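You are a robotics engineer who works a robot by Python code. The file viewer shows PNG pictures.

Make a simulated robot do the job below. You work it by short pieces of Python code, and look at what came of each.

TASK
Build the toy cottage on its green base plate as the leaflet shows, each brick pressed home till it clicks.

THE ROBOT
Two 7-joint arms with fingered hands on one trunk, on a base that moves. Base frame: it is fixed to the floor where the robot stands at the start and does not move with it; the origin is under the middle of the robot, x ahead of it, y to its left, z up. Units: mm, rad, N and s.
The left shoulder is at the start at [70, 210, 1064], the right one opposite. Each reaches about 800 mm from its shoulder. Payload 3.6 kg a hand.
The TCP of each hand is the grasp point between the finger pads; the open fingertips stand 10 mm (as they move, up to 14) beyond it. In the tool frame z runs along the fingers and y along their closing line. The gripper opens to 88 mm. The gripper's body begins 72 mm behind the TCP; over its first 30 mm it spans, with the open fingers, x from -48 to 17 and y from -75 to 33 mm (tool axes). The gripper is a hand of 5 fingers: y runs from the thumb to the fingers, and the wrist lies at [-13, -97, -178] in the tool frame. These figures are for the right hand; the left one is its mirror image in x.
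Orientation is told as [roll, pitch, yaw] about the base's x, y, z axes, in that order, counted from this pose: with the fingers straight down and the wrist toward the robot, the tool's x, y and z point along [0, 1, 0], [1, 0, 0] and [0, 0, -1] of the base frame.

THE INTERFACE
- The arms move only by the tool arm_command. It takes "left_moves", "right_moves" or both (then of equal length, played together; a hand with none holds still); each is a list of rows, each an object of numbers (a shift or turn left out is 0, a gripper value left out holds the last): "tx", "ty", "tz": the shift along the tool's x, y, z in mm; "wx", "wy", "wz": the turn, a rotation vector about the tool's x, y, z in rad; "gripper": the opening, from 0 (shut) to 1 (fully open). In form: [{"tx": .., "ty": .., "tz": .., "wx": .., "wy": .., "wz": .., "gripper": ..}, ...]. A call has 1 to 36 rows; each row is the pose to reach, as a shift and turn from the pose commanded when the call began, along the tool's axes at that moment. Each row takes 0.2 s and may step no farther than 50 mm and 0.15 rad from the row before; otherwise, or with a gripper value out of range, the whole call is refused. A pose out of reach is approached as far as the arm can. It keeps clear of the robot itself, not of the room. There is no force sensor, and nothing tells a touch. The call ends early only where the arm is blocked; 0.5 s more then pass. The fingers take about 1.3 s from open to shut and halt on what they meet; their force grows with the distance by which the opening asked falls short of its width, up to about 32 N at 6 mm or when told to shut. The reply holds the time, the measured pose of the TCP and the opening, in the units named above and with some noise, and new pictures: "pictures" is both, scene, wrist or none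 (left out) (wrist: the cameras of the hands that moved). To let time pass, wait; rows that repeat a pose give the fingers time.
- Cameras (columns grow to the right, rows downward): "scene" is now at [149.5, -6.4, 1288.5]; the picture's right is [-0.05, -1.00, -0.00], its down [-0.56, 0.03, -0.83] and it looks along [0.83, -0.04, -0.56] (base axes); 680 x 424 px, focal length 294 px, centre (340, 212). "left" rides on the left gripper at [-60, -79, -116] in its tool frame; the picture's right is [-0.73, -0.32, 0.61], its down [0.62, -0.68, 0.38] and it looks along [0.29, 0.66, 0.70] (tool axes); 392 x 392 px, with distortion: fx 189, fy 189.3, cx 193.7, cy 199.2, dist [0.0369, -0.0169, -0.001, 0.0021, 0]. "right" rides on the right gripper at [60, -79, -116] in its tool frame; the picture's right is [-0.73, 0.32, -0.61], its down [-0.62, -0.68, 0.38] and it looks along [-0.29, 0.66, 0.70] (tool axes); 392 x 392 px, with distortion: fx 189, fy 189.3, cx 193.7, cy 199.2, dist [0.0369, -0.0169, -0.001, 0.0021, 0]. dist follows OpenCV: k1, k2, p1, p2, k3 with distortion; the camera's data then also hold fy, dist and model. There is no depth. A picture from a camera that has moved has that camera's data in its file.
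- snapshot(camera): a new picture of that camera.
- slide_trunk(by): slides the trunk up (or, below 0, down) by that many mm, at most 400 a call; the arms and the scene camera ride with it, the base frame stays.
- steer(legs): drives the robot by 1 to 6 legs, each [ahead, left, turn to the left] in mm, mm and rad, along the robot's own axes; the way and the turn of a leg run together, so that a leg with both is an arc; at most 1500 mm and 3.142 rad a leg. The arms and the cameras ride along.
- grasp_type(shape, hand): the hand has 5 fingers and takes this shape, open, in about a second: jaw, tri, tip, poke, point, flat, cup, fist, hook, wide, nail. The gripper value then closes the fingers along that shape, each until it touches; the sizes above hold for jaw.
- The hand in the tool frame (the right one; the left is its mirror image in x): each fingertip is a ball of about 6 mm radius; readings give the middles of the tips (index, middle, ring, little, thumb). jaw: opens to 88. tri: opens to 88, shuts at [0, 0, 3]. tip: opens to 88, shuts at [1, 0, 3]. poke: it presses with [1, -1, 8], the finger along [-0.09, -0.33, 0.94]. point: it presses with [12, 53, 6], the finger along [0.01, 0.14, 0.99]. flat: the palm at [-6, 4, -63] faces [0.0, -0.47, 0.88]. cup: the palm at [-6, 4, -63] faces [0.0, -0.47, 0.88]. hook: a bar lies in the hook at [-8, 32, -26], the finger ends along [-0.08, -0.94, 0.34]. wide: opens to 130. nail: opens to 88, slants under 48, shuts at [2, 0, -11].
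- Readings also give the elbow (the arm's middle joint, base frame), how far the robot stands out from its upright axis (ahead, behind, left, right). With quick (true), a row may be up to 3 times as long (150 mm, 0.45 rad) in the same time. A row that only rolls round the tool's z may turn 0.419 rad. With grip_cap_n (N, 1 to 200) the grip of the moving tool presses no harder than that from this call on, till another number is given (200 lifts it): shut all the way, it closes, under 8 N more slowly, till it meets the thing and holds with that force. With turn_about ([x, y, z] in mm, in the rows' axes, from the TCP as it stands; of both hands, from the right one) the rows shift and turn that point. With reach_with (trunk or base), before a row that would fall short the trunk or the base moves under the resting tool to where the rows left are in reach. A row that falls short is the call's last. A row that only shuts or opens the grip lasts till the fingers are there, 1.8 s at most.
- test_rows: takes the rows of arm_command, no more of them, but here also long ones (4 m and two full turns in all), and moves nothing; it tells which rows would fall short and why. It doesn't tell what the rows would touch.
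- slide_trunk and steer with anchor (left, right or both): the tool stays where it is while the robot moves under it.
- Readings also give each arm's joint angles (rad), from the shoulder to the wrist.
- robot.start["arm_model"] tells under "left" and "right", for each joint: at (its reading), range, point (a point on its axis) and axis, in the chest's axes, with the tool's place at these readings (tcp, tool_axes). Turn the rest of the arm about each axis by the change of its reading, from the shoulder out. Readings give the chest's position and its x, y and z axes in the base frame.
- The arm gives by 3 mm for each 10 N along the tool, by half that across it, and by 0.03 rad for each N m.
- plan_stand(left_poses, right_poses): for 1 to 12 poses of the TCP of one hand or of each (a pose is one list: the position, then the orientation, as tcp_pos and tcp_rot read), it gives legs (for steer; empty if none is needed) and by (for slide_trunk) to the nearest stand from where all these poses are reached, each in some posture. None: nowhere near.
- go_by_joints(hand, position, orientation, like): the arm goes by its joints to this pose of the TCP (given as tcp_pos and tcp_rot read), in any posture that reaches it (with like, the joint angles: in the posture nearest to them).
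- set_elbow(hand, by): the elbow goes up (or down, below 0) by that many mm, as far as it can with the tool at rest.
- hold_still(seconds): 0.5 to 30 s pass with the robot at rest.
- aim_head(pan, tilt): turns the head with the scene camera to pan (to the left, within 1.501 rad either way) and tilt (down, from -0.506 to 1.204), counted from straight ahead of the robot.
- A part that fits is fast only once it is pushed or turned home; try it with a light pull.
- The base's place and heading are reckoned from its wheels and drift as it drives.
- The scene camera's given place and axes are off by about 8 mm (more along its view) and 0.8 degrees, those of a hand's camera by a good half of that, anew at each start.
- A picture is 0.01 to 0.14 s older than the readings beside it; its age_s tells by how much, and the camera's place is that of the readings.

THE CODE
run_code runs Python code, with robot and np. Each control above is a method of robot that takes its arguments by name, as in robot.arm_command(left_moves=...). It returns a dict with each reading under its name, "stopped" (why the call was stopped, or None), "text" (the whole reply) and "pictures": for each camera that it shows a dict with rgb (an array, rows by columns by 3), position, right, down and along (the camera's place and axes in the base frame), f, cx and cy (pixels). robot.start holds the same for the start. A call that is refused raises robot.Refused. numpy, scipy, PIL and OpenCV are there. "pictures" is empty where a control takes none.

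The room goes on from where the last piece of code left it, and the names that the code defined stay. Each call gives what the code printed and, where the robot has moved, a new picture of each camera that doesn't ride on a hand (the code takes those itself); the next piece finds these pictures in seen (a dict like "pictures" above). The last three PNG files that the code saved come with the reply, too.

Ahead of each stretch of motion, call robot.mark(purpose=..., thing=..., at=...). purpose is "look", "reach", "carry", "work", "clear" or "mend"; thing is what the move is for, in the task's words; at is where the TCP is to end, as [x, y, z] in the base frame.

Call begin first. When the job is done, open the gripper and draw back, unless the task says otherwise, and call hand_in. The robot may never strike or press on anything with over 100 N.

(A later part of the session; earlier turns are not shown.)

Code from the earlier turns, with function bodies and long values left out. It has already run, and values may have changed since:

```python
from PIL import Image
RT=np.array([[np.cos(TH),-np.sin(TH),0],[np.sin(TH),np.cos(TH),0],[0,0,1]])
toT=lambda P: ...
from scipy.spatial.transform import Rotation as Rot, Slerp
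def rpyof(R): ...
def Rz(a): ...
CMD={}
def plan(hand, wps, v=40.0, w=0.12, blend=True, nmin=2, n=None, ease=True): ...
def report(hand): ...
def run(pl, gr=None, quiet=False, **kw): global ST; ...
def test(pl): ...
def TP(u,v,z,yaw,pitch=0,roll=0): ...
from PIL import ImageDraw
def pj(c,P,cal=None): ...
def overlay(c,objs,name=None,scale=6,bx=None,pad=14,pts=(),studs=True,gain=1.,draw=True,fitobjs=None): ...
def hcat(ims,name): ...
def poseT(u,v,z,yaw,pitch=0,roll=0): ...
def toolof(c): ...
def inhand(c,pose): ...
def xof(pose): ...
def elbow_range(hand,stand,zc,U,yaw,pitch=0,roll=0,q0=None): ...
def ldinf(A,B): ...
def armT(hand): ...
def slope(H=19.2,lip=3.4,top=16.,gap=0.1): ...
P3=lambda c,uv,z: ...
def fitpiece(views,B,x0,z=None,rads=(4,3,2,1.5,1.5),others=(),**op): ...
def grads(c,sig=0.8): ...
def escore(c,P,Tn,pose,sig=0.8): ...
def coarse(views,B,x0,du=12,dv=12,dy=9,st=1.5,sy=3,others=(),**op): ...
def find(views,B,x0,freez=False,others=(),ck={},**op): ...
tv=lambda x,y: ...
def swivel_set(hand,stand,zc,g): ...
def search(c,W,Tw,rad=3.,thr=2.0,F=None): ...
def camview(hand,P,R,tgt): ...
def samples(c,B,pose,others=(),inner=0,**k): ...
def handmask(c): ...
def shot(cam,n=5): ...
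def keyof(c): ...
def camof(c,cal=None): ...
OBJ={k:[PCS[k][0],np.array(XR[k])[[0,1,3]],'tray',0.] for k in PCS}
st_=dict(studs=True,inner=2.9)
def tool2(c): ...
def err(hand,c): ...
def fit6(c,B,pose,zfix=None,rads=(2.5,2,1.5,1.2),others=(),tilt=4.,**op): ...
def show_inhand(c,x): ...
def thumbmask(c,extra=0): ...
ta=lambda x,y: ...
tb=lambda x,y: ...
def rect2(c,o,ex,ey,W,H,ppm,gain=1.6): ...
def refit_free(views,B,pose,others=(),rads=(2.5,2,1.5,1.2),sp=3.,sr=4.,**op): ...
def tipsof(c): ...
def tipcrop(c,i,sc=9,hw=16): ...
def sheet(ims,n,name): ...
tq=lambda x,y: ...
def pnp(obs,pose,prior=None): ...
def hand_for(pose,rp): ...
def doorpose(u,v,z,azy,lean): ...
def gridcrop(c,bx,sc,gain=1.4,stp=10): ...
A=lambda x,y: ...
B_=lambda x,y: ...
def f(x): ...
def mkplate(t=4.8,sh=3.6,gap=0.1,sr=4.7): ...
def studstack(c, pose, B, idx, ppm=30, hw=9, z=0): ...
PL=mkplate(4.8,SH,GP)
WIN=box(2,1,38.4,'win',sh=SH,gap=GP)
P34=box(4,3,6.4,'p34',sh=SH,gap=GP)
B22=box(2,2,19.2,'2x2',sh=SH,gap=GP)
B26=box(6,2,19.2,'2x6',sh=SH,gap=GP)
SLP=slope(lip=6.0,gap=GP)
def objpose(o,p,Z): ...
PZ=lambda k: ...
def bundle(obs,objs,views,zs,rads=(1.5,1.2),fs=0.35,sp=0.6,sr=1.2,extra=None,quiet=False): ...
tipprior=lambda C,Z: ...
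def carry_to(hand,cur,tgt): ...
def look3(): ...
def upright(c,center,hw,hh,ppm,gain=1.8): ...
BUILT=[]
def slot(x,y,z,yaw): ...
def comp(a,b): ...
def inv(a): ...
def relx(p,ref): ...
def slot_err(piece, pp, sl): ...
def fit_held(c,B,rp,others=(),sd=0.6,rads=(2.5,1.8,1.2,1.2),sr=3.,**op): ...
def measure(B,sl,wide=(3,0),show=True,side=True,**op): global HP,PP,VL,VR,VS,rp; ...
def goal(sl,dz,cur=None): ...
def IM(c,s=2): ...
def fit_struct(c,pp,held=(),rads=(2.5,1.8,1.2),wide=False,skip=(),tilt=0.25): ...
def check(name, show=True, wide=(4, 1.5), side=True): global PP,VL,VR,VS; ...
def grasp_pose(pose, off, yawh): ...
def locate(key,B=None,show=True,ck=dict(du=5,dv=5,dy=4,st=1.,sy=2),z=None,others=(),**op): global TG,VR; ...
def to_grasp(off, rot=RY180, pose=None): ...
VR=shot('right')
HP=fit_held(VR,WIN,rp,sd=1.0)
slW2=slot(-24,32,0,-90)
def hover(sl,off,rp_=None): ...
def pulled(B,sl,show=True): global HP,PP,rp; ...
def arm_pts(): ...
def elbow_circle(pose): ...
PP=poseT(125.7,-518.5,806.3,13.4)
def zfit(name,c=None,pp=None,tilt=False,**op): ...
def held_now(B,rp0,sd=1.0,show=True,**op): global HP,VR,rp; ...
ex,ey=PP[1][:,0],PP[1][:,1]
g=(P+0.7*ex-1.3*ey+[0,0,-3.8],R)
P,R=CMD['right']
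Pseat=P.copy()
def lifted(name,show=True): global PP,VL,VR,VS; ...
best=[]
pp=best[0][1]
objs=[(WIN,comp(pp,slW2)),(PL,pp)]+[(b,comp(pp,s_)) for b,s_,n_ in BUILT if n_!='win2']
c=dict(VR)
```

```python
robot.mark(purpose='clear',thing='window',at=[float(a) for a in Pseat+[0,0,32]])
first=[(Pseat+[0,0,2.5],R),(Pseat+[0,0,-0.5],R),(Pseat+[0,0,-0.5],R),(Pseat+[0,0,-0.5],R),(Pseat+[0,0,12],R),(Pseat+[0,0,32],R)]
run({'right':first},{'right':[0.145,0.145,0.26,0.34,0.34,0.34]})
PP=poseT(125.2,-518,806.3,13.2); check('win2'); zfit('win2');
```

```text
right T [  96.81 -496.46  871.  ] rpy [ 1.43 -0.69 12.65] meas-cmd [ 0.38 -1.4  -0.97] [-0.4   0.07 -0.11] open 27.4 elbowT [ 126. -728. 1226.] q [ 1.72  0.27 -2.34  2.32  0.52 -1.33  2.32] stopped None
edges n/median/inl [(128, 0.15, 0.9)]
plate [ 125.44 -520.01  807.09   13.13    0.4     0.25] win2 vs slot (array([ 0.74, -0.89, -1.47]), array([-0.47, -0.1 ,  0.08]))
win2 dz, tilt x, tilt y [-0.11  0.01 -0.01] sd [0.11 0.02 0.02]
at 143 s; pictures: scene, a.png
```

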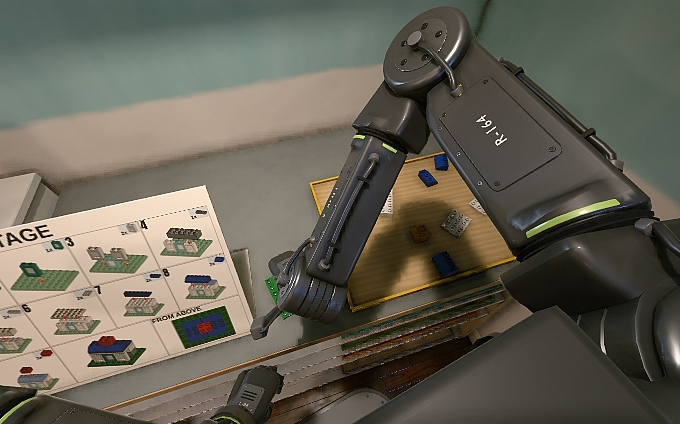

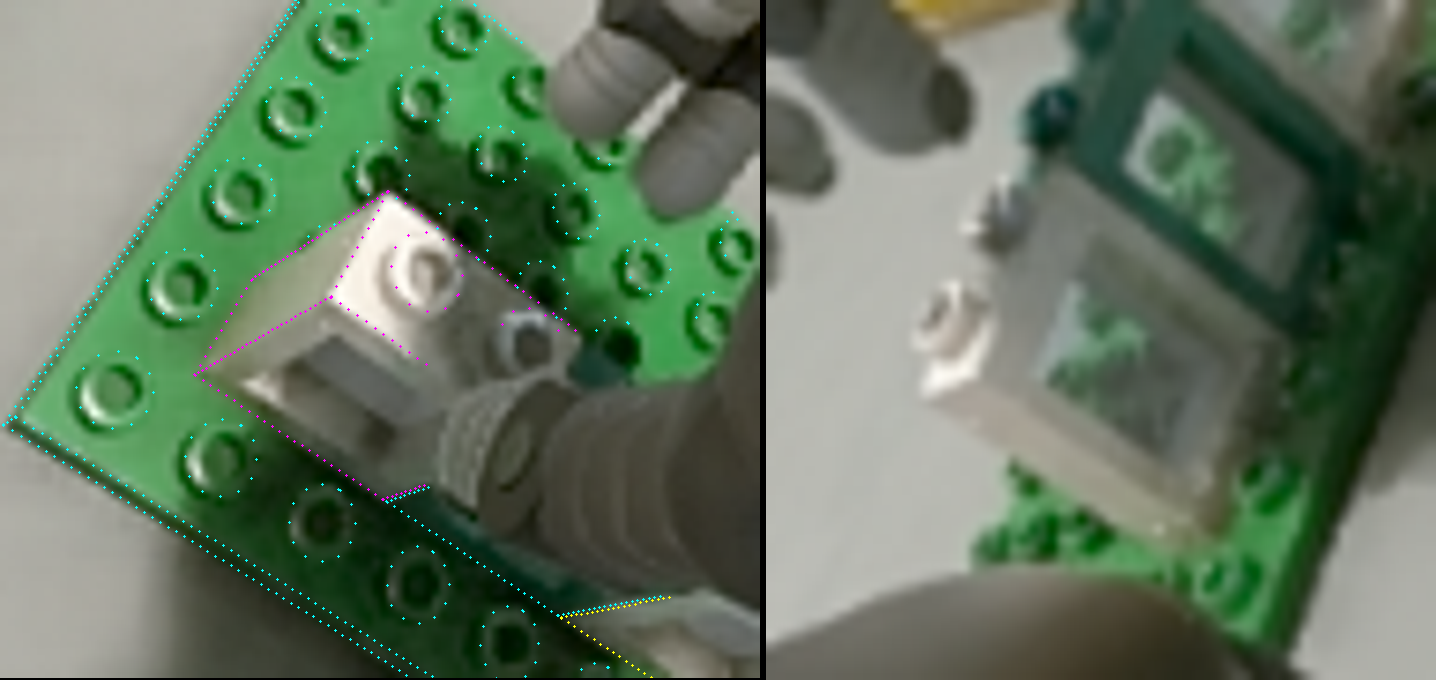

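```python
print(B26.V.min(0),B26.V.max(0),WIN.V.min(0),WIN.V.max(0),P34.V.min(0),P34.V.max(0),SLP.V,B22.V.max(0),B26.sh,B26.sr)
for k in ['grey','white','pl1','pl2','s1','s2','s3','s4','red']: print(k,OBJ[k][1])
for j in robot.start['arm_model']['right']['joints'] if 'joints' in robot.start['arm_model']['right'] else []: print(j['range'])
slG=slot(16,0,0,90); slWh=slot(16,0,19.2,90)
for yw in (-26,154):
    gg=grasp_pose(PZ('grey')[1],[-2,0,12],yw); gp=TP(141,-516,820,103.2)
    pl=plan('right',[TP(130,-580,890,13+(yw-13)*0.3),(gg[0]+[0,0,40],gg[1]),gg,(gg[0]+[0,0,50],gg[1]),TP(180,-590,880,(yw+103)/2),(gp[0]+[0,0,50],gp[1]),gp],v=60,w=0.3,blend=False,ease=False)
    print(yw,len(pl)); r_=test({'right':pl}); elbow_circle(gg)
```

```text
[-47.7 -15.7   0. ] [47.7 15.7 19.2] [-15.7  -7.7   0. ] [15.7  7.7 38.4] [-31.7 -23.7   0. ] [31.7 23.7  6.4] [[-23.7 -15.7   0. ]
 [-23.7  15.7   0. ]
 [-23.7  15.7   6. ]
 [-23.7   0.   19.2]
 [-23.7 -15.7  19.2]
 [ 23.7 -15.7   0. ]
 [ 23.7  15.7   0. ]
 [ 23.7  15.7   6. ]
 [ 23.7   0.   19.2]
 [ 23.7 -15.7  19.2]] [15.7 15.7 19.2] 3.5 4.7
grey [ 234.26 -683.06  -25.94]
white [ 272.81 -777.91  -23.88]
pl1 [  187.32 -1011.33   -68.29]
pl2 [ 156.9  -911.82  -59.22]
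s1 [ 348.07 -976.7   -23.68]
s2 [ 308.78 -917.86  186.06]
s3 [ 340.98 -690.31  -37.01]
s4 [  67.44 -826.13   -0.11]
red [  103.43 -1053.12   -39.33]
-26 14
every row is in reach
right fingertips at the last pose, as now bent (base frame): [[798.0, -417.0, 814.0], [806.0, -406.0, 815.0], [836.0, -408.0, 865.0], [841.0, -400.0, 870.0], [837.0, -434.0, 815.0]]
wrist [ 142. -650.  996.] d 385 r 230 min v -904
154 14
every row is in reach
right fingertips at the last pose, as now bent (base frame): [[798.0, -417.0, 814.0], [806.0, -406.0, 815.0], [836.0, -408.0, 865.0], [841.0, -400.0, 870.0], [837.0, -434.0, 815.0]]
wrist [ 326. -716.  996.] d 545 r 127 min v -837
at 143 s; pictures: scene
```

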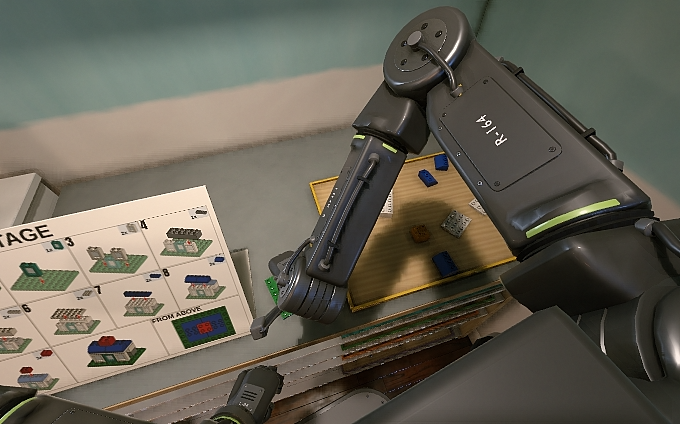

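```python
gg=grasp_pose(PZ('grey')[1],[-2,0,12],-26)
pl=plan('right',[TP(125,-545,880,4),(gg[0]+[0,0,30],gg[1])],v=40,w=0.125); print(len(pl))
robot.mark(purpose='reach',thing='grey 2x6 brick',at=[float(a) for a in gg[0]])
run({'right':pl}); ST=robot.grasp_type(shape='wide',hand='right'); report('right')
x=locate('grey',ck=dict(du=5,dv=5,dy=3,st=1.,sy=1.5)); print(np.array(VR['tips'])); IM(VR).save('b.png')
```

```text
7
right T [ 236.06 -680.57  849.5 ] rpy [  0.11   0.   -26.02] meas-cmd [0.93 0.7  1.44] [ 0.1  -0.05 -0.02] open 27.4 elbowT [  83. -870. 1211.] q [ 1.7   0.76 -2.36  2.02  0.67 -1.22  2.23] stopped None
right T [ 236.06 -680.43  849.5 ] rpy [  0.11   0.   -26.02] meas-cmd [0.92 0.84 1.44] [ 0.1  -0.05 -0.02] open 129.0 elbowT [  83. -870. 1211.] q [ 1.7   0.76 -2.36  2.02  0.67 -1.22  2.23] stopped None
edges n/median/inl [(511, 0.17, 0.88)]
grey found [ 232.62 -681.95  805.36  -26.24] sd [0.03 0.06 0.1  0.05] arm [0.12 0.71 0.76]
in tool [-2.08 -1.05 42.79] rot [-90.18   0.2  179.96]
[[  5.6  68.5 -11.4]
 [ -8.5  68.7 -10. ]
 [-23.6  65.7 -11. ]
 [-39.5  58.5 -24. ]
 [ -1.2 -68.7 -10.5]]
at 146 s; pictures: scene, a.png, b.png
```

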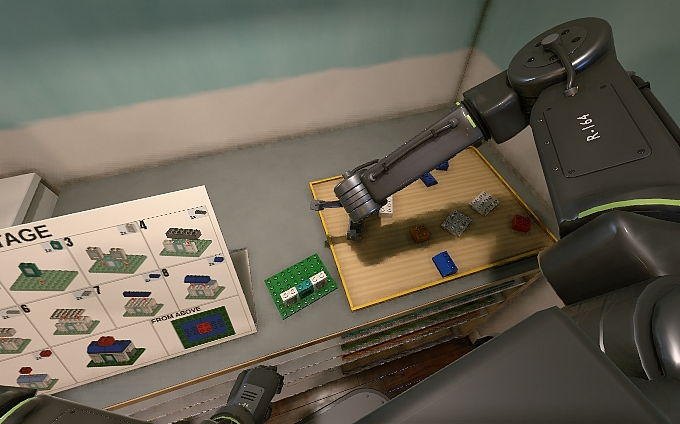

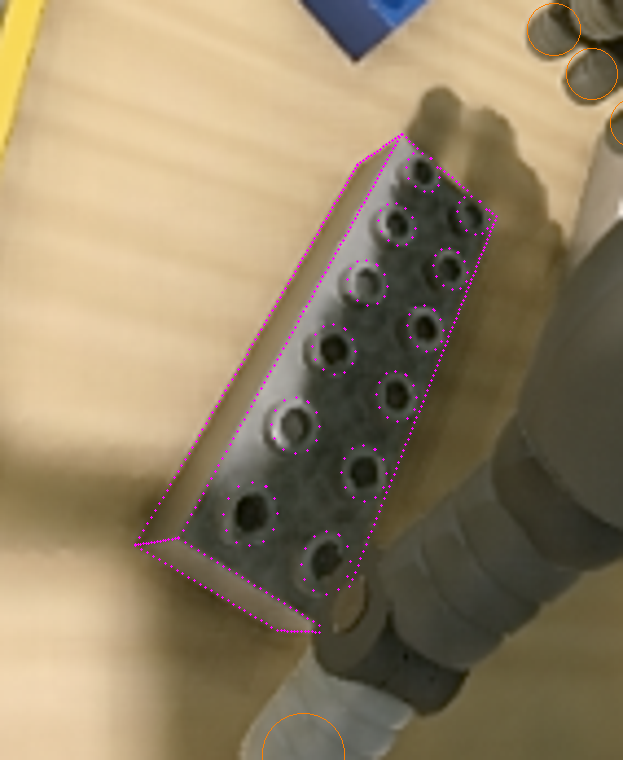

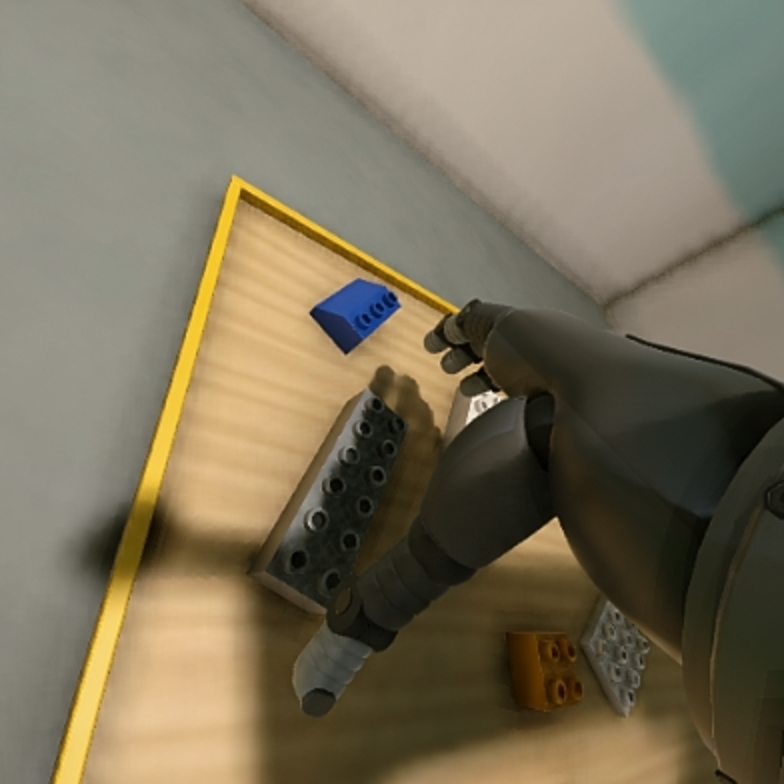

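```python
OBJ['grey'][1][:]=x[[0,1,3]]
ROTA=Rot.from_euler('zyx',[-90,0,180],degrees=True).as_matrix()   # model x along the closing line
g=to_grasp([-2,0,14],rot=ROTA); print(toT(g[0]),np.degrees(rpyof(RT.T@g[1])))
run({'right':plan('right',[g],n=4)},{'right':[0.94,0.88,0.84,0.82]})
x=locate('grey',ck=dict(du=2,dv=2,dy=0,st=1.,sy=1.5)); print(np.array(VR['tips']))
```

```text
[ 234.19 -680.73  819.27] [ -0.2   -0.04 -26.18]
right T [ 235.77 -680.01  818.  ] rpy [ -0.29   0.   -26.14] meas-cmd [ 1.57  0.72 -1.27] [-0.06  0.08  0.04] open 108.4 elbowT [  87. -859. 1191.] q [ 1.62  0.72 -2.36  1.95  0.62 -1.2   2.26] stopped None
edges n/median/inl [(295, 0.18, 0.9)]
grey found [ 233.62 -683.26  806.07  -26.34] sd [0.05 0.08 0.12 0.05] arm [ 1.55  0.11 -1.05]
in tool [-2.67 -1.01 12.38] rot [ -90.24   -0.32 -179.95]
[[  4.7  58.5  -2.6]
 [ -9.4  59.1  -1.8]
 [-23.   60.5  -5.5]
 [-35.4  56.9 -22.6]
 [ -0.8 -59.1  -4.1]]
at 148 s; pictures: scene, a.png
```

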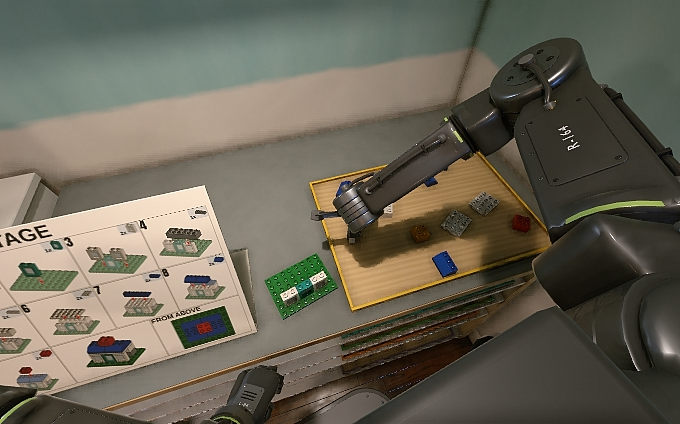

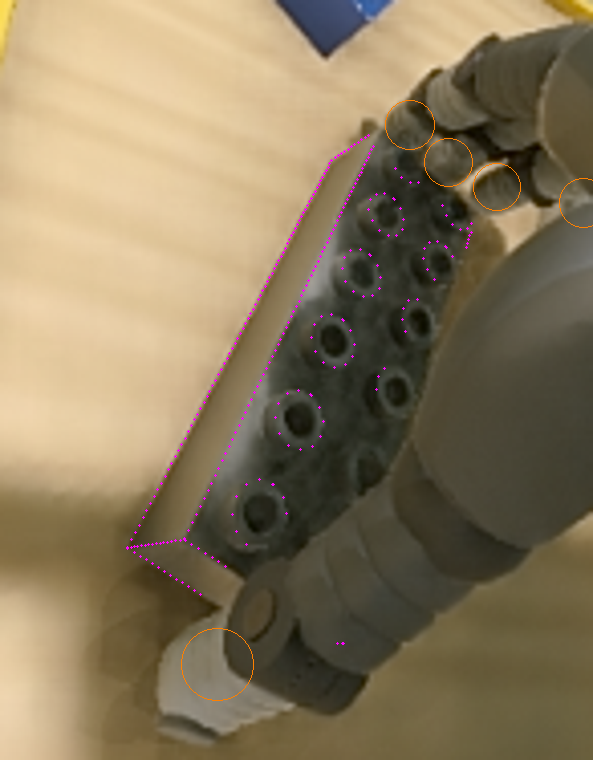

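```python
g=to_grasp([-2,-0.4,12.4],rot=ROTA)
run({'right':[g]*4},{'right':[0.78,0.745,0.715,0.69]},grip_cap_n=25)
d,w=held_now(B26,(np.array([-2,-0.4,12.4]),ROTA),sd=2); print(np.array(VR['tips']))
```

```text
right T [ 233.99 -679.83  818.2 ] rpy [  0.17   0.06 -26.54] meas-cmd [ 0.66  1.31 -1.11] [ 0.07  0.02 -0.12] open 97.1 elbowT [  88. -861. 1190.] q [ 1.61  0.73 -2.35  1.96  0.62 -1.21  2.27] stopped None
edges n/median/inl [(334, 0.21, 0.79)]
in-hand change [ 1.63 -1.01 -2.87] [ 1.87 -1.06  0.48]
in hand [-0.55 -1.72  9.52] [ 1.87 -1.06  0.48] world [ 231.3  -680.27  809.7   -27.05    1.92   -0.95]
[[  4.6  54.   -0.8]
 [ -9.1  54.2  -0.2]
 [-22.8  49.2   0.5]
 [-36.3  48.4 -16.4]
 [ -0.3 -49.1   1. ]]
at 149 s; pictures: scene, b.png
```

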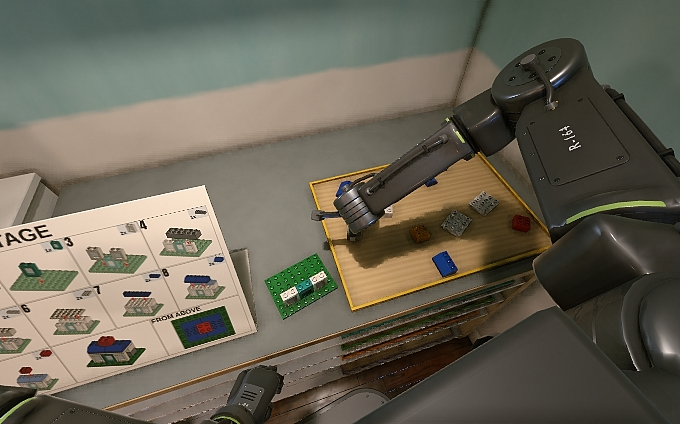

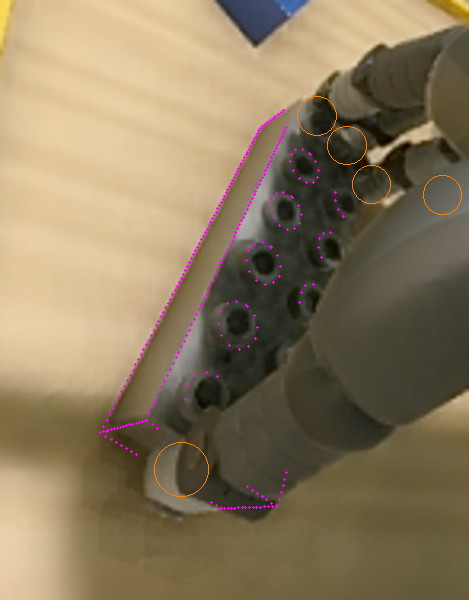

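```python
VR,VS,VL=look3(); print(np.array(VR['tips']))
o=[(B26,HP)]
hcat([overlay(VR,o,None,800,gain=1.7,pad=30,draw=False),overlay(VS,o,None,500,gain=1.7,pad=14,draw=False),overlay(VL,o,None,500,gain=1.7,pad=14,draw=False)],'a.png')
```

```text
[[  4.6  54.   -0.8]
 [ -9.1  54.2  -0.2]
 [-22.8  49.2   0.5]
 [-36.3  48.4 -16.4]
 [ -0.3 -49.1   1. ]]
at 149 s; pictures: a.png
```

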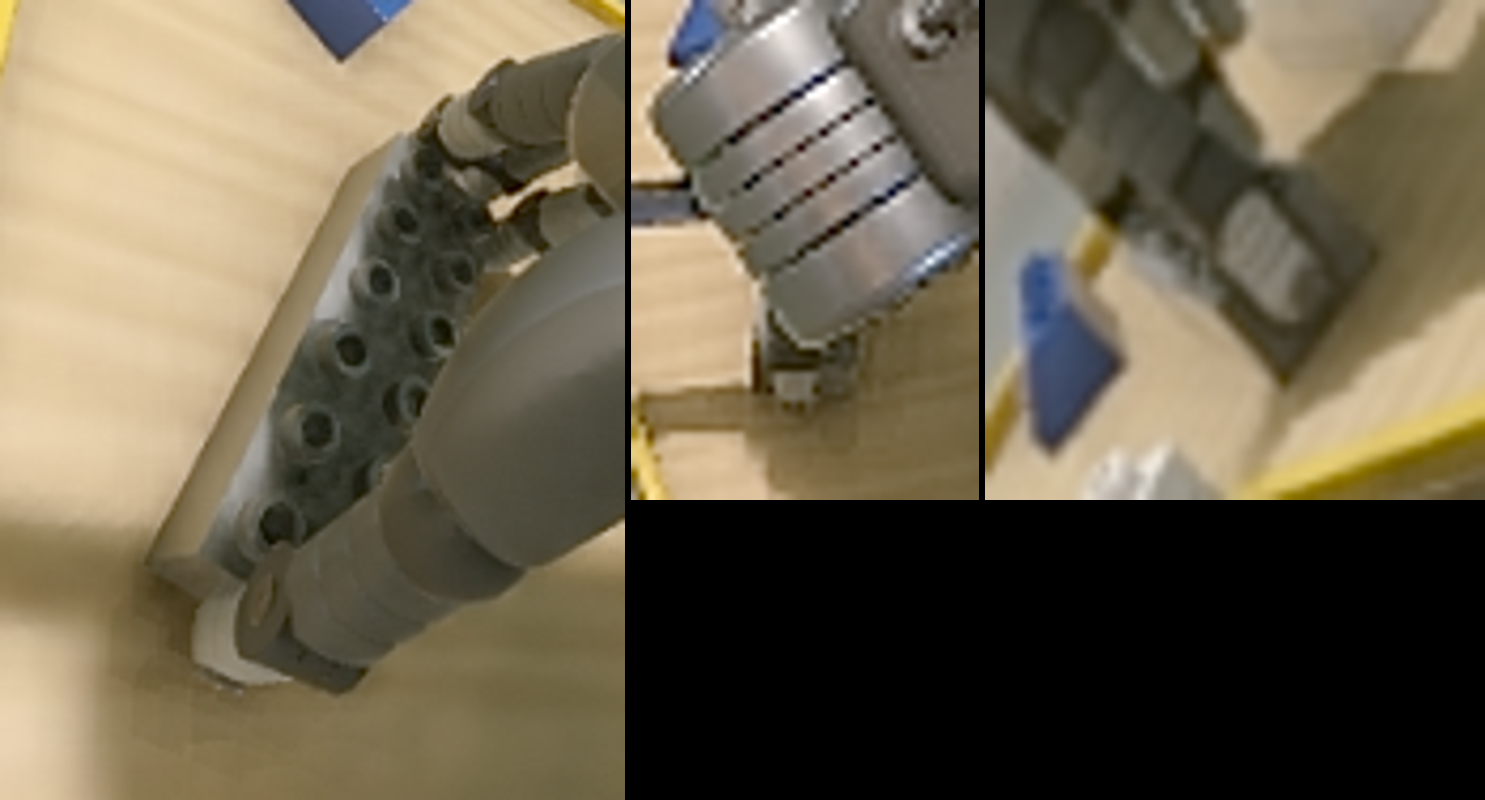

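```python
def thumbmask(c,extra=0):
    m=Image.new('L',(392,392)); D=ImageDraw.Draw(m); P,R=toolof(c); t=c['tips'][4]
    D.polygon([(392,190),(330,166),(268,150),(250,153),(240,195),(216,216),(205,240),(203,262),(212,285),(240,280),(276,262),(300,305),(345,335),(355,392),(392,392)],fill=1)
    tp=pj(c,P+R@(t+[0.8,-1.5,0]))
    def cap(a,b,r1,r2):
        for s_ in np.linspace(0,1,14):
            q=np.array(a)*(1-s_)+np.array(b)*s_; r_=r1*(1-s_)+r2*s_; D.ellipse([q[0]-r_,q[1]-r_,q[0]+r_,q[1]+r_],fill=1)
    if t[1]>-22: cap(tp,(222,262),10+extra,19)
    else:
        kn=pj(c,P+R@(t+[0,-3,-22])); cap(tp,kn,12+extra,16+extra); cap(kn,(222,262),16+extra,21)
    return np.array(m)>0
VR['m2']=thumbmask(VR,1)
x=find([VR],B26,[233.6,-683.2,806.0,-26.3],freez=True,ck=dict(du=5,dv=5,dy=3,st=1,sy=1),**st_); print(x)
rp=inhand(VR,poseT(*x)); HP=fit_held(VR,B26,rp,sd=2,mask=VR['mask']|VR['m2']); rp=inhand(VR,HP); print(rp[0],Rot.from_matrix(rp[1]@ROTA.T).as_rotvec(degrees=True),xof(HP))
c=dict(VR); c['mask']=VR['m2']|VR['mask']; overlay(c,[(B26,HP)],'a.png',800,gain=1.7,pad=30,pts=tipsof(VR));
```

```text
edges n/median/inl [(269, 0.18, 0.92)]
[ 233.97 -683.01  806.05  -26.42]
edges n/median/inl [(254, 0.17, 0.94)]
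in-hand change [ 0.06 -0.15 -0.13] [ 0.39 -0.04  0.11]
[-1.77  1.68 13.03] [ 0.34 -0.16 -0.02] [ 233.8  -682.87  806.19  -26.53    0.39   -0.04]
at 149 s; pictures: a.png
```

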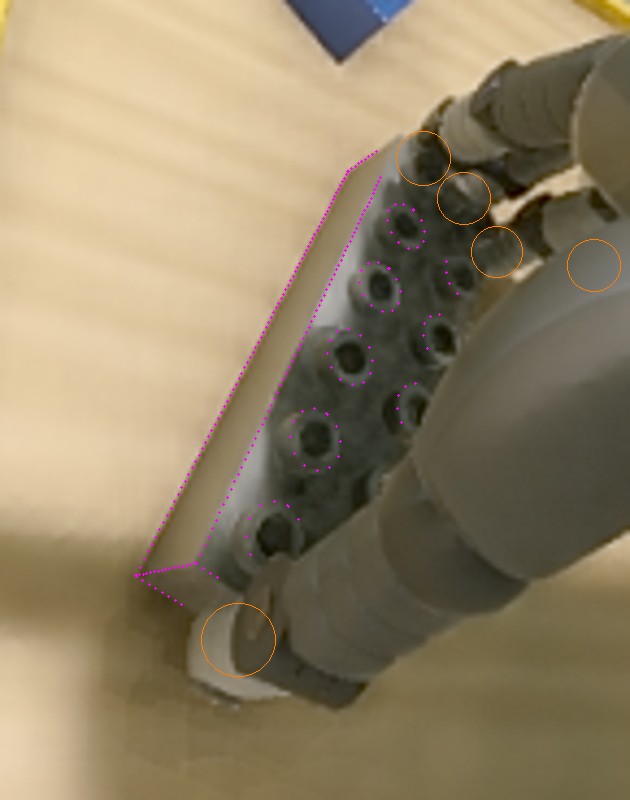

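```python
def measure(B,sl,wide=(3,0),show=True,side=True,both=False,**op):
    global PP,rp,HP,VR,VS,VL
    VR,VS,VL=look3(); bs=[(b,comp(PP,s_)) for b,s_,_ in BUILT]
    VR['mask']=VR['mask']|VR['m2']
    if both: VR['m2']=VR['mask']
    HP=fit_held(VR,B,rp,others=bs,**op); rp=inhand(VR,HP); PP=fit_struct(VR,PP,[(B,HP)],wide=wide)
    e,w=slot_err(HP,PP,sl); print('plate',xof(PP),'| arm',err('right',VR)); print('PIECE-SLOT shift',e,'turn',w)
    if show:
        objs=[(B,HP),(PL,PP)]+[(b,comp(PP,s_)) for b,s_,_ in BUILT]; c=dict(VR); c['mask']=VR['m2']
        ims=[overlay(c,objs,None,760,gain=1.6,pad=20,fitobjs=objs[:1])]
        if side: ims.append(overlay(VL,objs,None,680,gain=1.6,pad=14,fitobjs=objs[:1],draw=False))
        hcat(ims,'a.png')
    return e,w
PP=poseT(125.3,-519.3,806.3,13.13)
P,R=CMD['right']; gh=hover(slG,[2,0,11]); g0=hover(slG,[12,-10,50]); print(toT(gh[0]),np.degrees(rpyof(RT.T@gh[1])))
pl=plan('right',[(P+[0,0,30],R),TP(205,-625,872,30),g0,gh],v=28,w=0.135); print(len(pl))
for p_,R_ in pl[-7:]: e,w=slot_err((p_+R_@rp[0],R_@rp[1]),PP,slG); print(e.round(1),w.round(1))
r_=test({'right':pl})
if 'every row is in reach' in r_['text']:
    robot.mark(purpose='carry',thing='grey 2x6 brick',at=[float(a) for a in hover(slG,[0,0,0])[0]])
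    run({'right':pl}); measure(B26,slG,both=True); IM(VR).save('b.png')
```

```text
[ 141.54 -517.31  830.32] [  0.16  -0.34 103.11]
21
[ 23.5 -54.8  51.1] [ -0.2   0.  -29.2]
[ 20.7 -43.3  50.8] [ -0.1   0.  -21.8]
[ 17.7 -31.9  50.5] [ -0.1   0.  -14.3]
[ 14.7 -20.4  50.2] [-0.   0.  -6.8]
[ 10.6 -10.5  42.1] [ 0.  0. -0.]
[ 4.9 -2.9 22.4] [ 0.  0. -0.]
[ 2.  0. 11.] [ 0.  0. -0.]
every row is in reach
right fingertips at the last pose, as now bent (base frame): [[773.0, -398.0, 830.0], [780.0, -386.0, 829.0], [791.0, -377.0, 829.0], [800.0, -367.0, 845.0], [862.0, -450.0, 827.0]]
right T [ 140.34 -517.12  828.1 ] rpy [  0.34  -0.29 103.18] meas-cmd [-1.2   0.19 -2.22] [-0.09  0.16  0.07] open 85.5 elbowT [  96. -842. 1160.] q [ 1.47  0.68 -2.09  1.81  1.9  -0.5  -0.87] stopped None
edges n/median/inl [(278, 0.26, 0.8)]
in-hand change [ 0.93 -0.27  2.2 ] [-0.37 -0.15 -0.38]
plate [ 126.33 -518.45  807.13   13.04   -0.01   -0.09] | arm [-1.51  1.17 -2.01]
PIECE-SLOT shift [-1.47  1.71  6.16] turn [0.38 0.14 0.51]
at 154 s; pictures: scene, a.png, b.png
```

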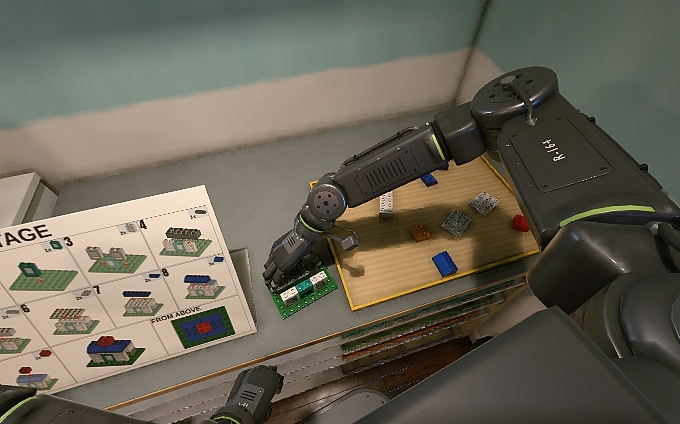

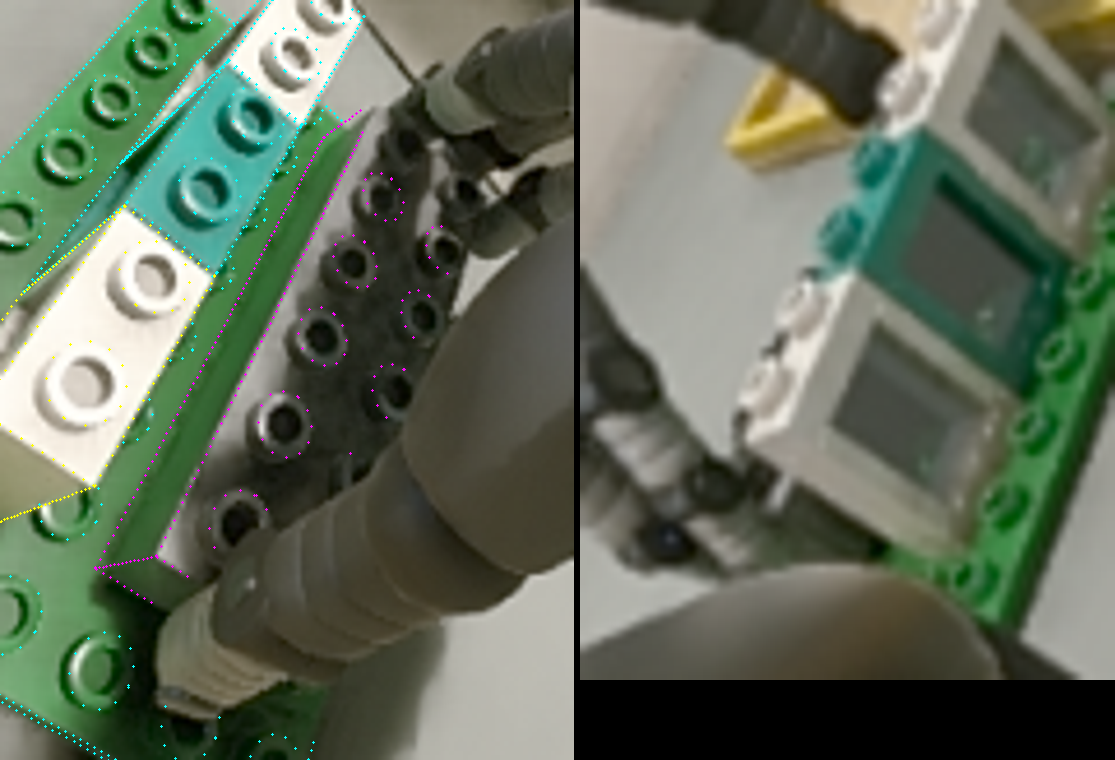

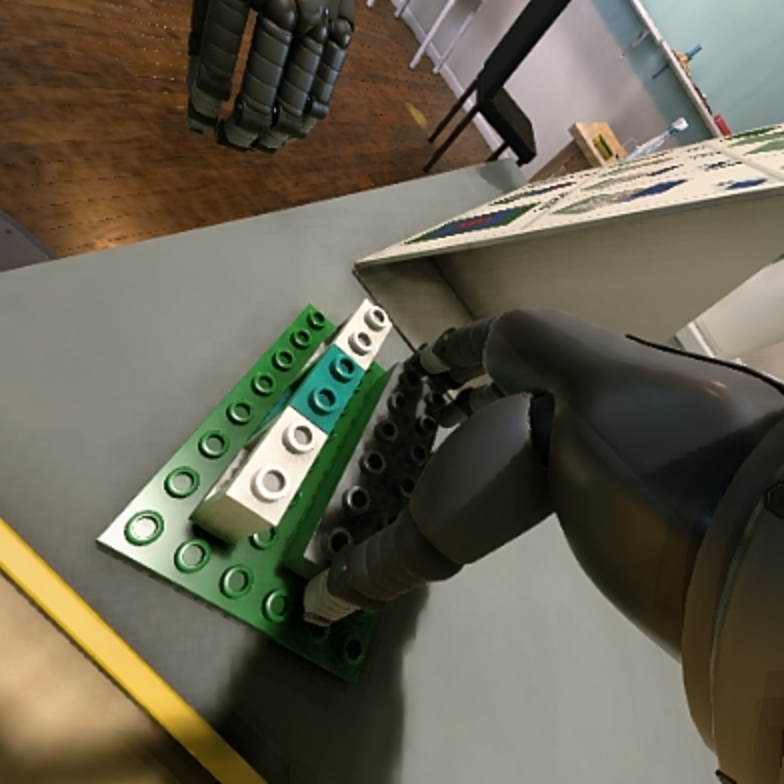

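```python
print(np.array(VR['tips'])); measure(B26,slG,both=True,sd=3); measure(B26,slG,both=True,sd=3); print(rp[0])
```

```text
[[  5.1  54.7  -0.3]
 [ -8.4  54.1   2.8]
 [-23.4  46.5  -0.3]
 [-35.8  44.6 -13.5]
 [  0.2 -49.1   0. ]]
edges n/median/inl [(277, 0.26, 0.84)]
in-hand change [-0.26  0.19  0.7 ] [0.26 0.05 0.09]
plate [ 126.33 -518.47  807.15   13.03   -0.     -0.09] | arm [-1.51  1.17 -2.01]
PIECE-SLOT shift [-1.22  1.88  5.44] turn [0.12 0.18 0.42]
edges n/median/inl [(276, 0.24, 0.81)]
in-hand change [-0.   -0.01  0.05] [0.07 0.08 0.04]
plate [ 126.33 -518.48  807.15   13.03   -0.01   -0.1 ] | arm [-1.51  1.17 -2.01]
PIECE-SLOT shift [-1.23  1.86  5.39] turn [0.05 0.27 0.38]
[-1.1   1.6  15.98]
at 154 s; pictures: a.png
```

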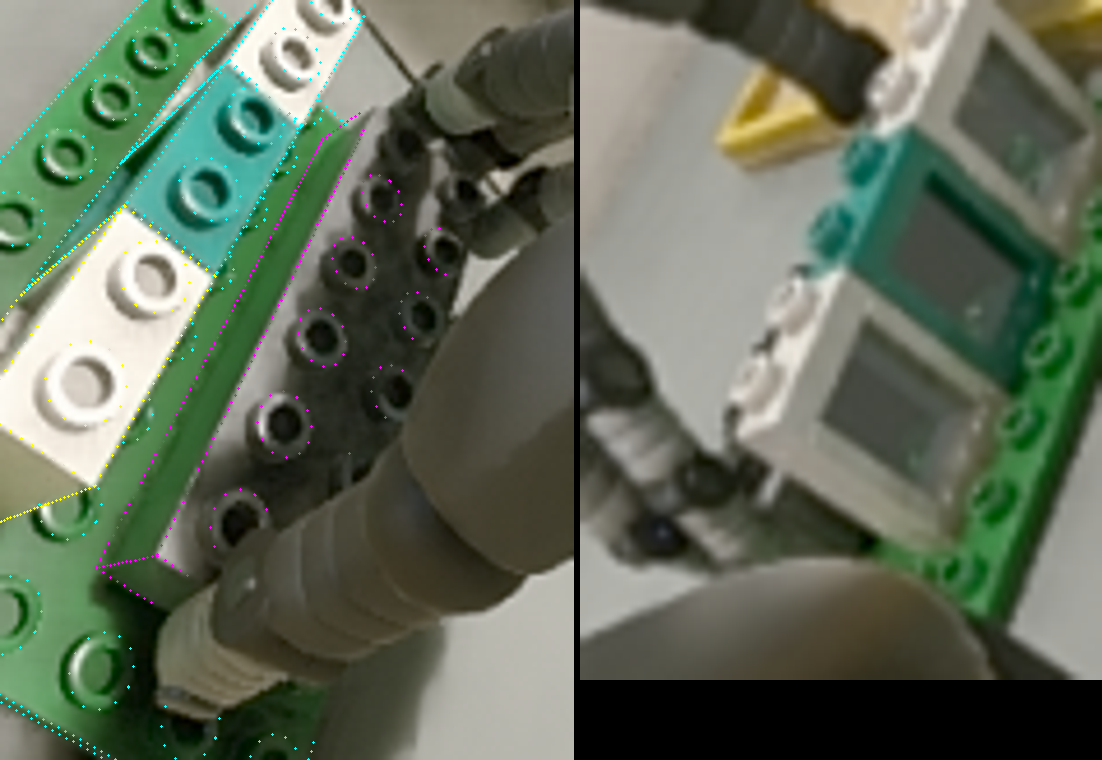

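```python
g=goal(slG,5.8)
run({'right':[g]}); measure(B26,slG,both=True,sd=2); print(rp[0])
```

```text
right T [ 141.79 -518.65  827.8 ] rpy [ -0.17  -0.23 102.66] meas-cmd [-1.26  0.21 -2.94] [-0.04 -0.08 -0.06] open 84.4 elbowT [  95. -846. 1161.] q [ 1.48  0.68 -2.1   1.82  1.89 -0.49 -0.86] stopped None
edges n/median/inl [(278, 0.27, 0.79)]
in-hand change [-0.38 -1.43 -0.22] [ 0.92 -0.27 -0.06]
plate [ 127.45 -519.74  805.48   13.02   -0.1    -0.06] | arm [-0.84  0.01 -3.13]
PIECE-SLOT shift [ 0.52 -2.71  6.16] turn [-1.04 -0.46 -0.06]
[-1.53  0.01 15.76]
at 155 s; pictures: scene, a.png
```

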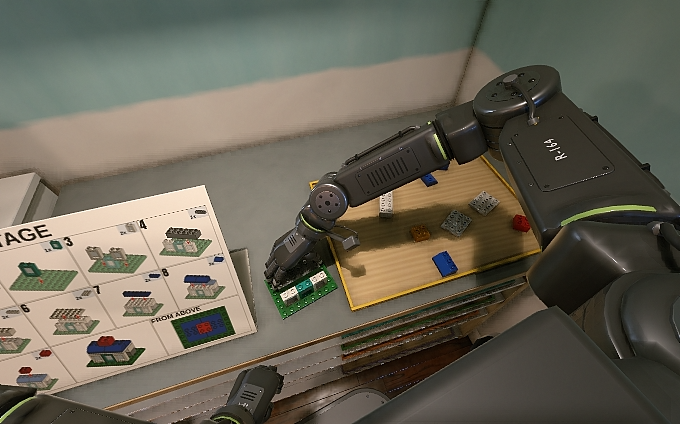

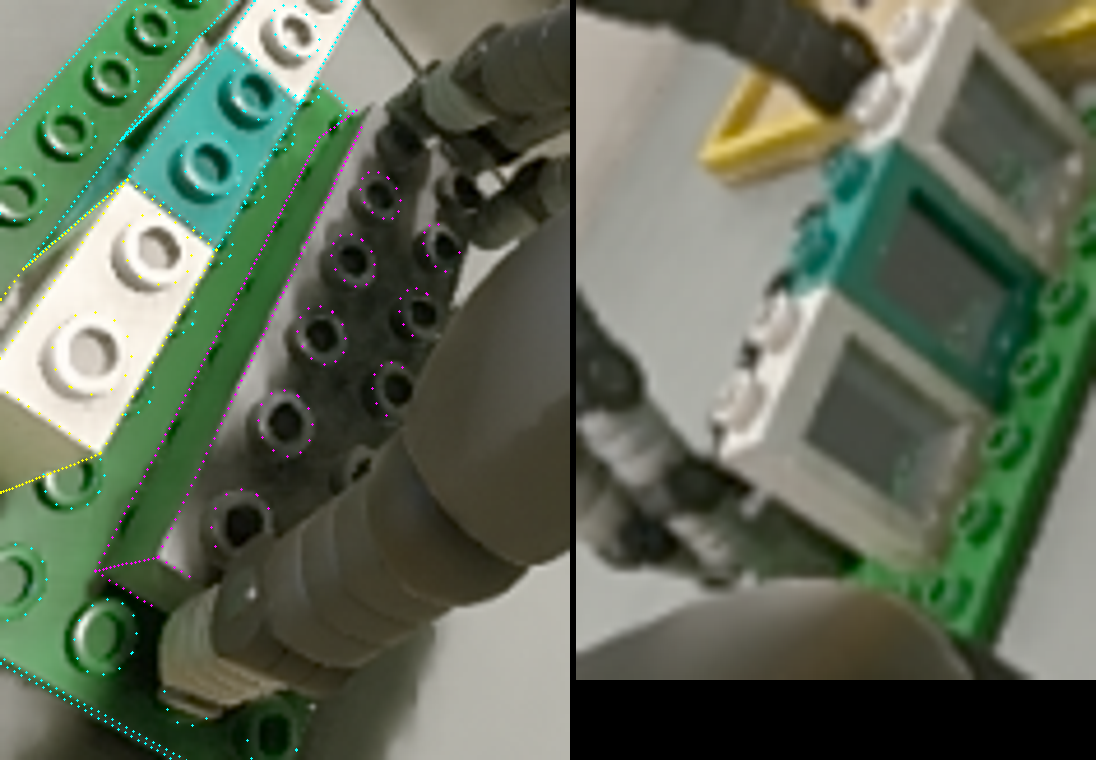

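```python
print(np.array(VR['tips']))
g=goal(slG,5.9); P,R=CMD['right']; g=(P+0.85*(g[0]-P),g[1])
run({'right':[g]}); measure(B26,slG,both=True,sd=2); print(rp[0]); print(np.array(VR['tips']))
```

```text
[[  5.3  53.6   0.4]
 [ -8.7  52.2   1.9]
 [-23.4  46.5  -0.3]
 [-35.8  44.6 -13.5]
 [ -0.4 -50.4   1. ]]
right T [ 141.26 -516.75  826.8 ] rpy [  0.29  -1.38 102.78] meas-cmd [-1.04  0.22 -3.73] [ 0.07 -0.07 -0.  ] open 90.4 elbowT [  94. -846. 1158.] q [ 1.46  0.69 -2.07  1.81  1.91 -0.5  -0.89] stopped None
edges n/median/inl [(273, 0.24, 0.74)]
in-hand change [ 0.83 -2.33 -0.64] [2.2  0.8  0.66]
plate [ 127.13 -520.5   805.99   13.06   -0.06    0.03] | arm [-1.2   0.3  -2.97]
PIECE-SLOT shift [-1.21 -1.63  7.13] turn [-2.07  0.76 -0.64]
[-0.56 -2.68 15.11]
[[  5.4  51.7   1.2]
 [ -9.3  52.    2.8]
 [-23.4  46.5  -0.3]
 [-35.8  44.6 -13.5]
 [  0.7 -54.   -0.2]]
at 156 s; pictures: scene, a.png
```

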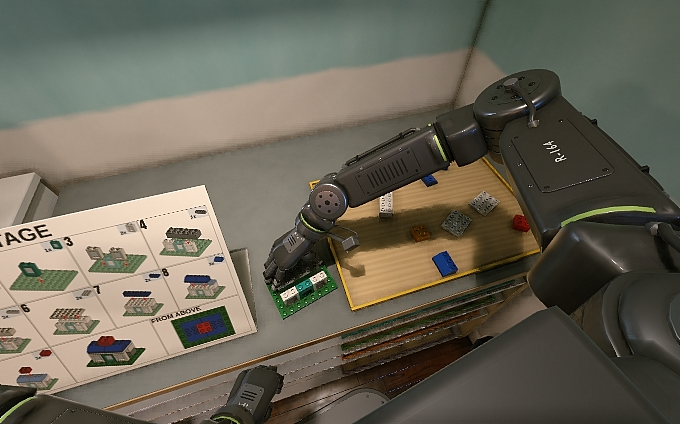

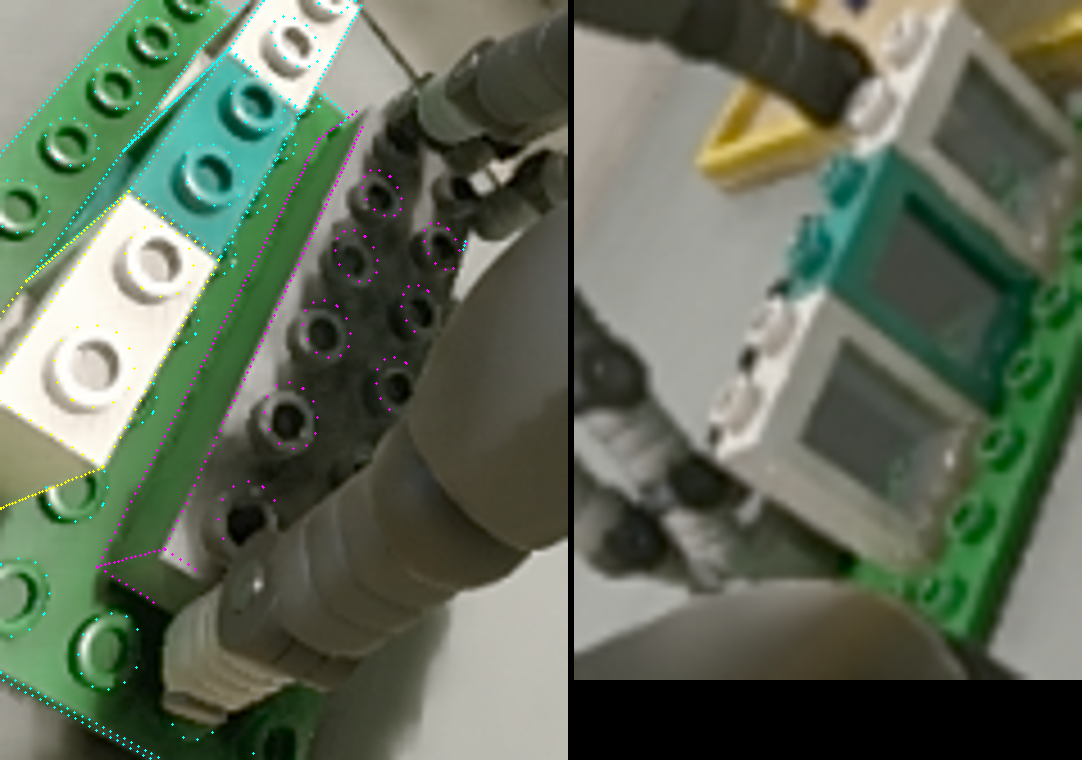

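```python
def fit_held_multi(c,B,rp0,others=(),ys=(-4,-2,0,2,4),zs=(0,),xs=(0,),sd=2,**op):
    import io,contextlib
    res=[]
    for dy_ in ys:
      for dz_ in zs:
        for dx_ in xs:
            with contextlib.redirect_stdout(io.StringIO()):
                hp=fit_held(c,B,(rp0[0]+[dx_,dy_,dz_],rp0[1]),others=others,sd=sd,**op)
            P_,T_=samples(c,B,hp,others,**dict(st_,mask=c['m2'])); res.append((escore(c,P_,T_,hp),hp))
    res.sort(key=lambda a:-a[0])
    for s_,hp in res[:4]: r=inhand(c,hp); print('%.4f'%s_,r[0],Rot.from_matrix(r[1]@rp0[1].T).as_rotvec(degrees=True))
    return res[0][1]
bs=[(b,comp(PP,s_)) for b,s_,_ in BUILT]
HP=fit_held_multi(VR,B26,(np.array([-1.5,-1,15.8]),ROTA),bs,zs=(0,1.5)); rp=inhand(VR,HP); measure(B26,slG,both=True,sd=2);
```

```text
2.9337 [-1.34 -1.93 17.54] [ 2.34  0.76 -0.24]
2.9240 [-1.35 -1.88 17.63] [ 2.47  0.82 -0.18]
2.9220 [-1.29 -1.87 17.24] [ 2.12  0.61 -0.32]
2.9133 [-1.35 -1.87 17.66] [ 2.47  0.84 -0.18]
edges n/median/inl [(279, 0.21, 0.85)]
in-hand change [-0.02  0.09  0.13] [0.13 0.13 0.05]
plate [ 127.12 -520.51  806.     13.06   -0.05    0.04] | arm [-1.2   0.3  -2.97]
PIECE-SLOT shift [-0.43 -0.75  4.57] turn [-1.13  1.28 -0.14]
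at 156 s; pictures: a.png
```

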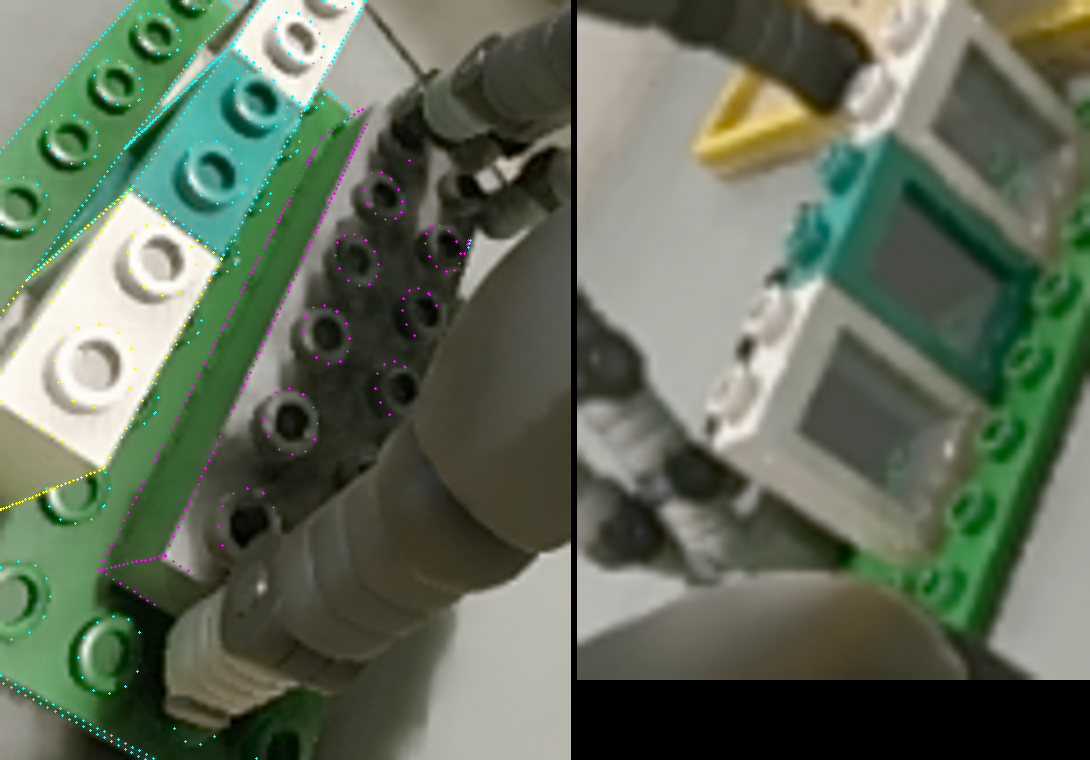

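```python
P,R=CMD['right']; ex,ey=PP[1][:,0],PP[1][:,1]; d_=0.4*ex+0.6*ey
g=(P+d_+[0,0,-9],R)
robot.mark(purpose='work',thing='grey 2x6 brick',at=[float(a) for a in g[0]])
run({'right':[(P+d_+[0,0,-2],R),(P+d_+[0,0,-5.5],R),g]})
def remeasure(B,sl,rot,ys=(-2,0,2),zs=(-3,-1.5,0),xs=(0,),**k):
    global VR,HP,rp
    VR=shot('right'); VR['m2']=thumbmask(VR,1)|VR['mask']; bs=[(b,comp(PP,s_)) for b,s_,_ in BUILT]
    HP=fit_held_multi(VR,B,(rp[0],rot),bs,ys=ys,zs=zs,xs=xs); rp=inhand(VR,HP); r_=measure(B,sl,both=True,sd=2,**k); print(np.array(VR['tips'])[[0,1,4]].round(1).tolist()); return r_
remeasure(B26,slG,ROTA);
```

```text
right T [ 142.7  -514.53  824.4 ] rpy [  0.23  -1.55 102.66] meas-cmd [0.15 1.77 2.87] [ 0.25 -0.08 -0.12] open 90.3 elbowT [  92. -847. 1152.] q [ 1.43  0.68 -2.06  1.79  1.92 -0.5  -0.91] stopped None
3.0068 [ 0.59 -1.81 13.83] [2.1  3.02 0.15]
2.9942 [ 0.48 -1.41 14.3 ] [ 1.8   3.22 -0.  ]
2.9781 [ 0.36 -1.14 14.96] [1.8  3.64 0.05]
2.9747 [ 0.43 -1.23 14.63] [ 1.75  3.44 -0.  ]
edges n/median/inl [(285, 0.27, 0.76)]
in-hand change [ 0.12 -0.31 -0.45] [ 0.23 -0.27  0.12]
plate [ 126.96 -518.4   806.11   13.02   -0.11    0.06] | arm [-0.11  2.26  2.96]
PIECE-SLOT shift [-0.8  -0.48  5.01] turn [-0.81  3.12 -0.56]
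[[4.7, 54.0, 0.1], [-9.3, 52.0, 2.8], [-0.4, -53.3, 0.0]]
at 157 s; pictures: scene, a.png
```

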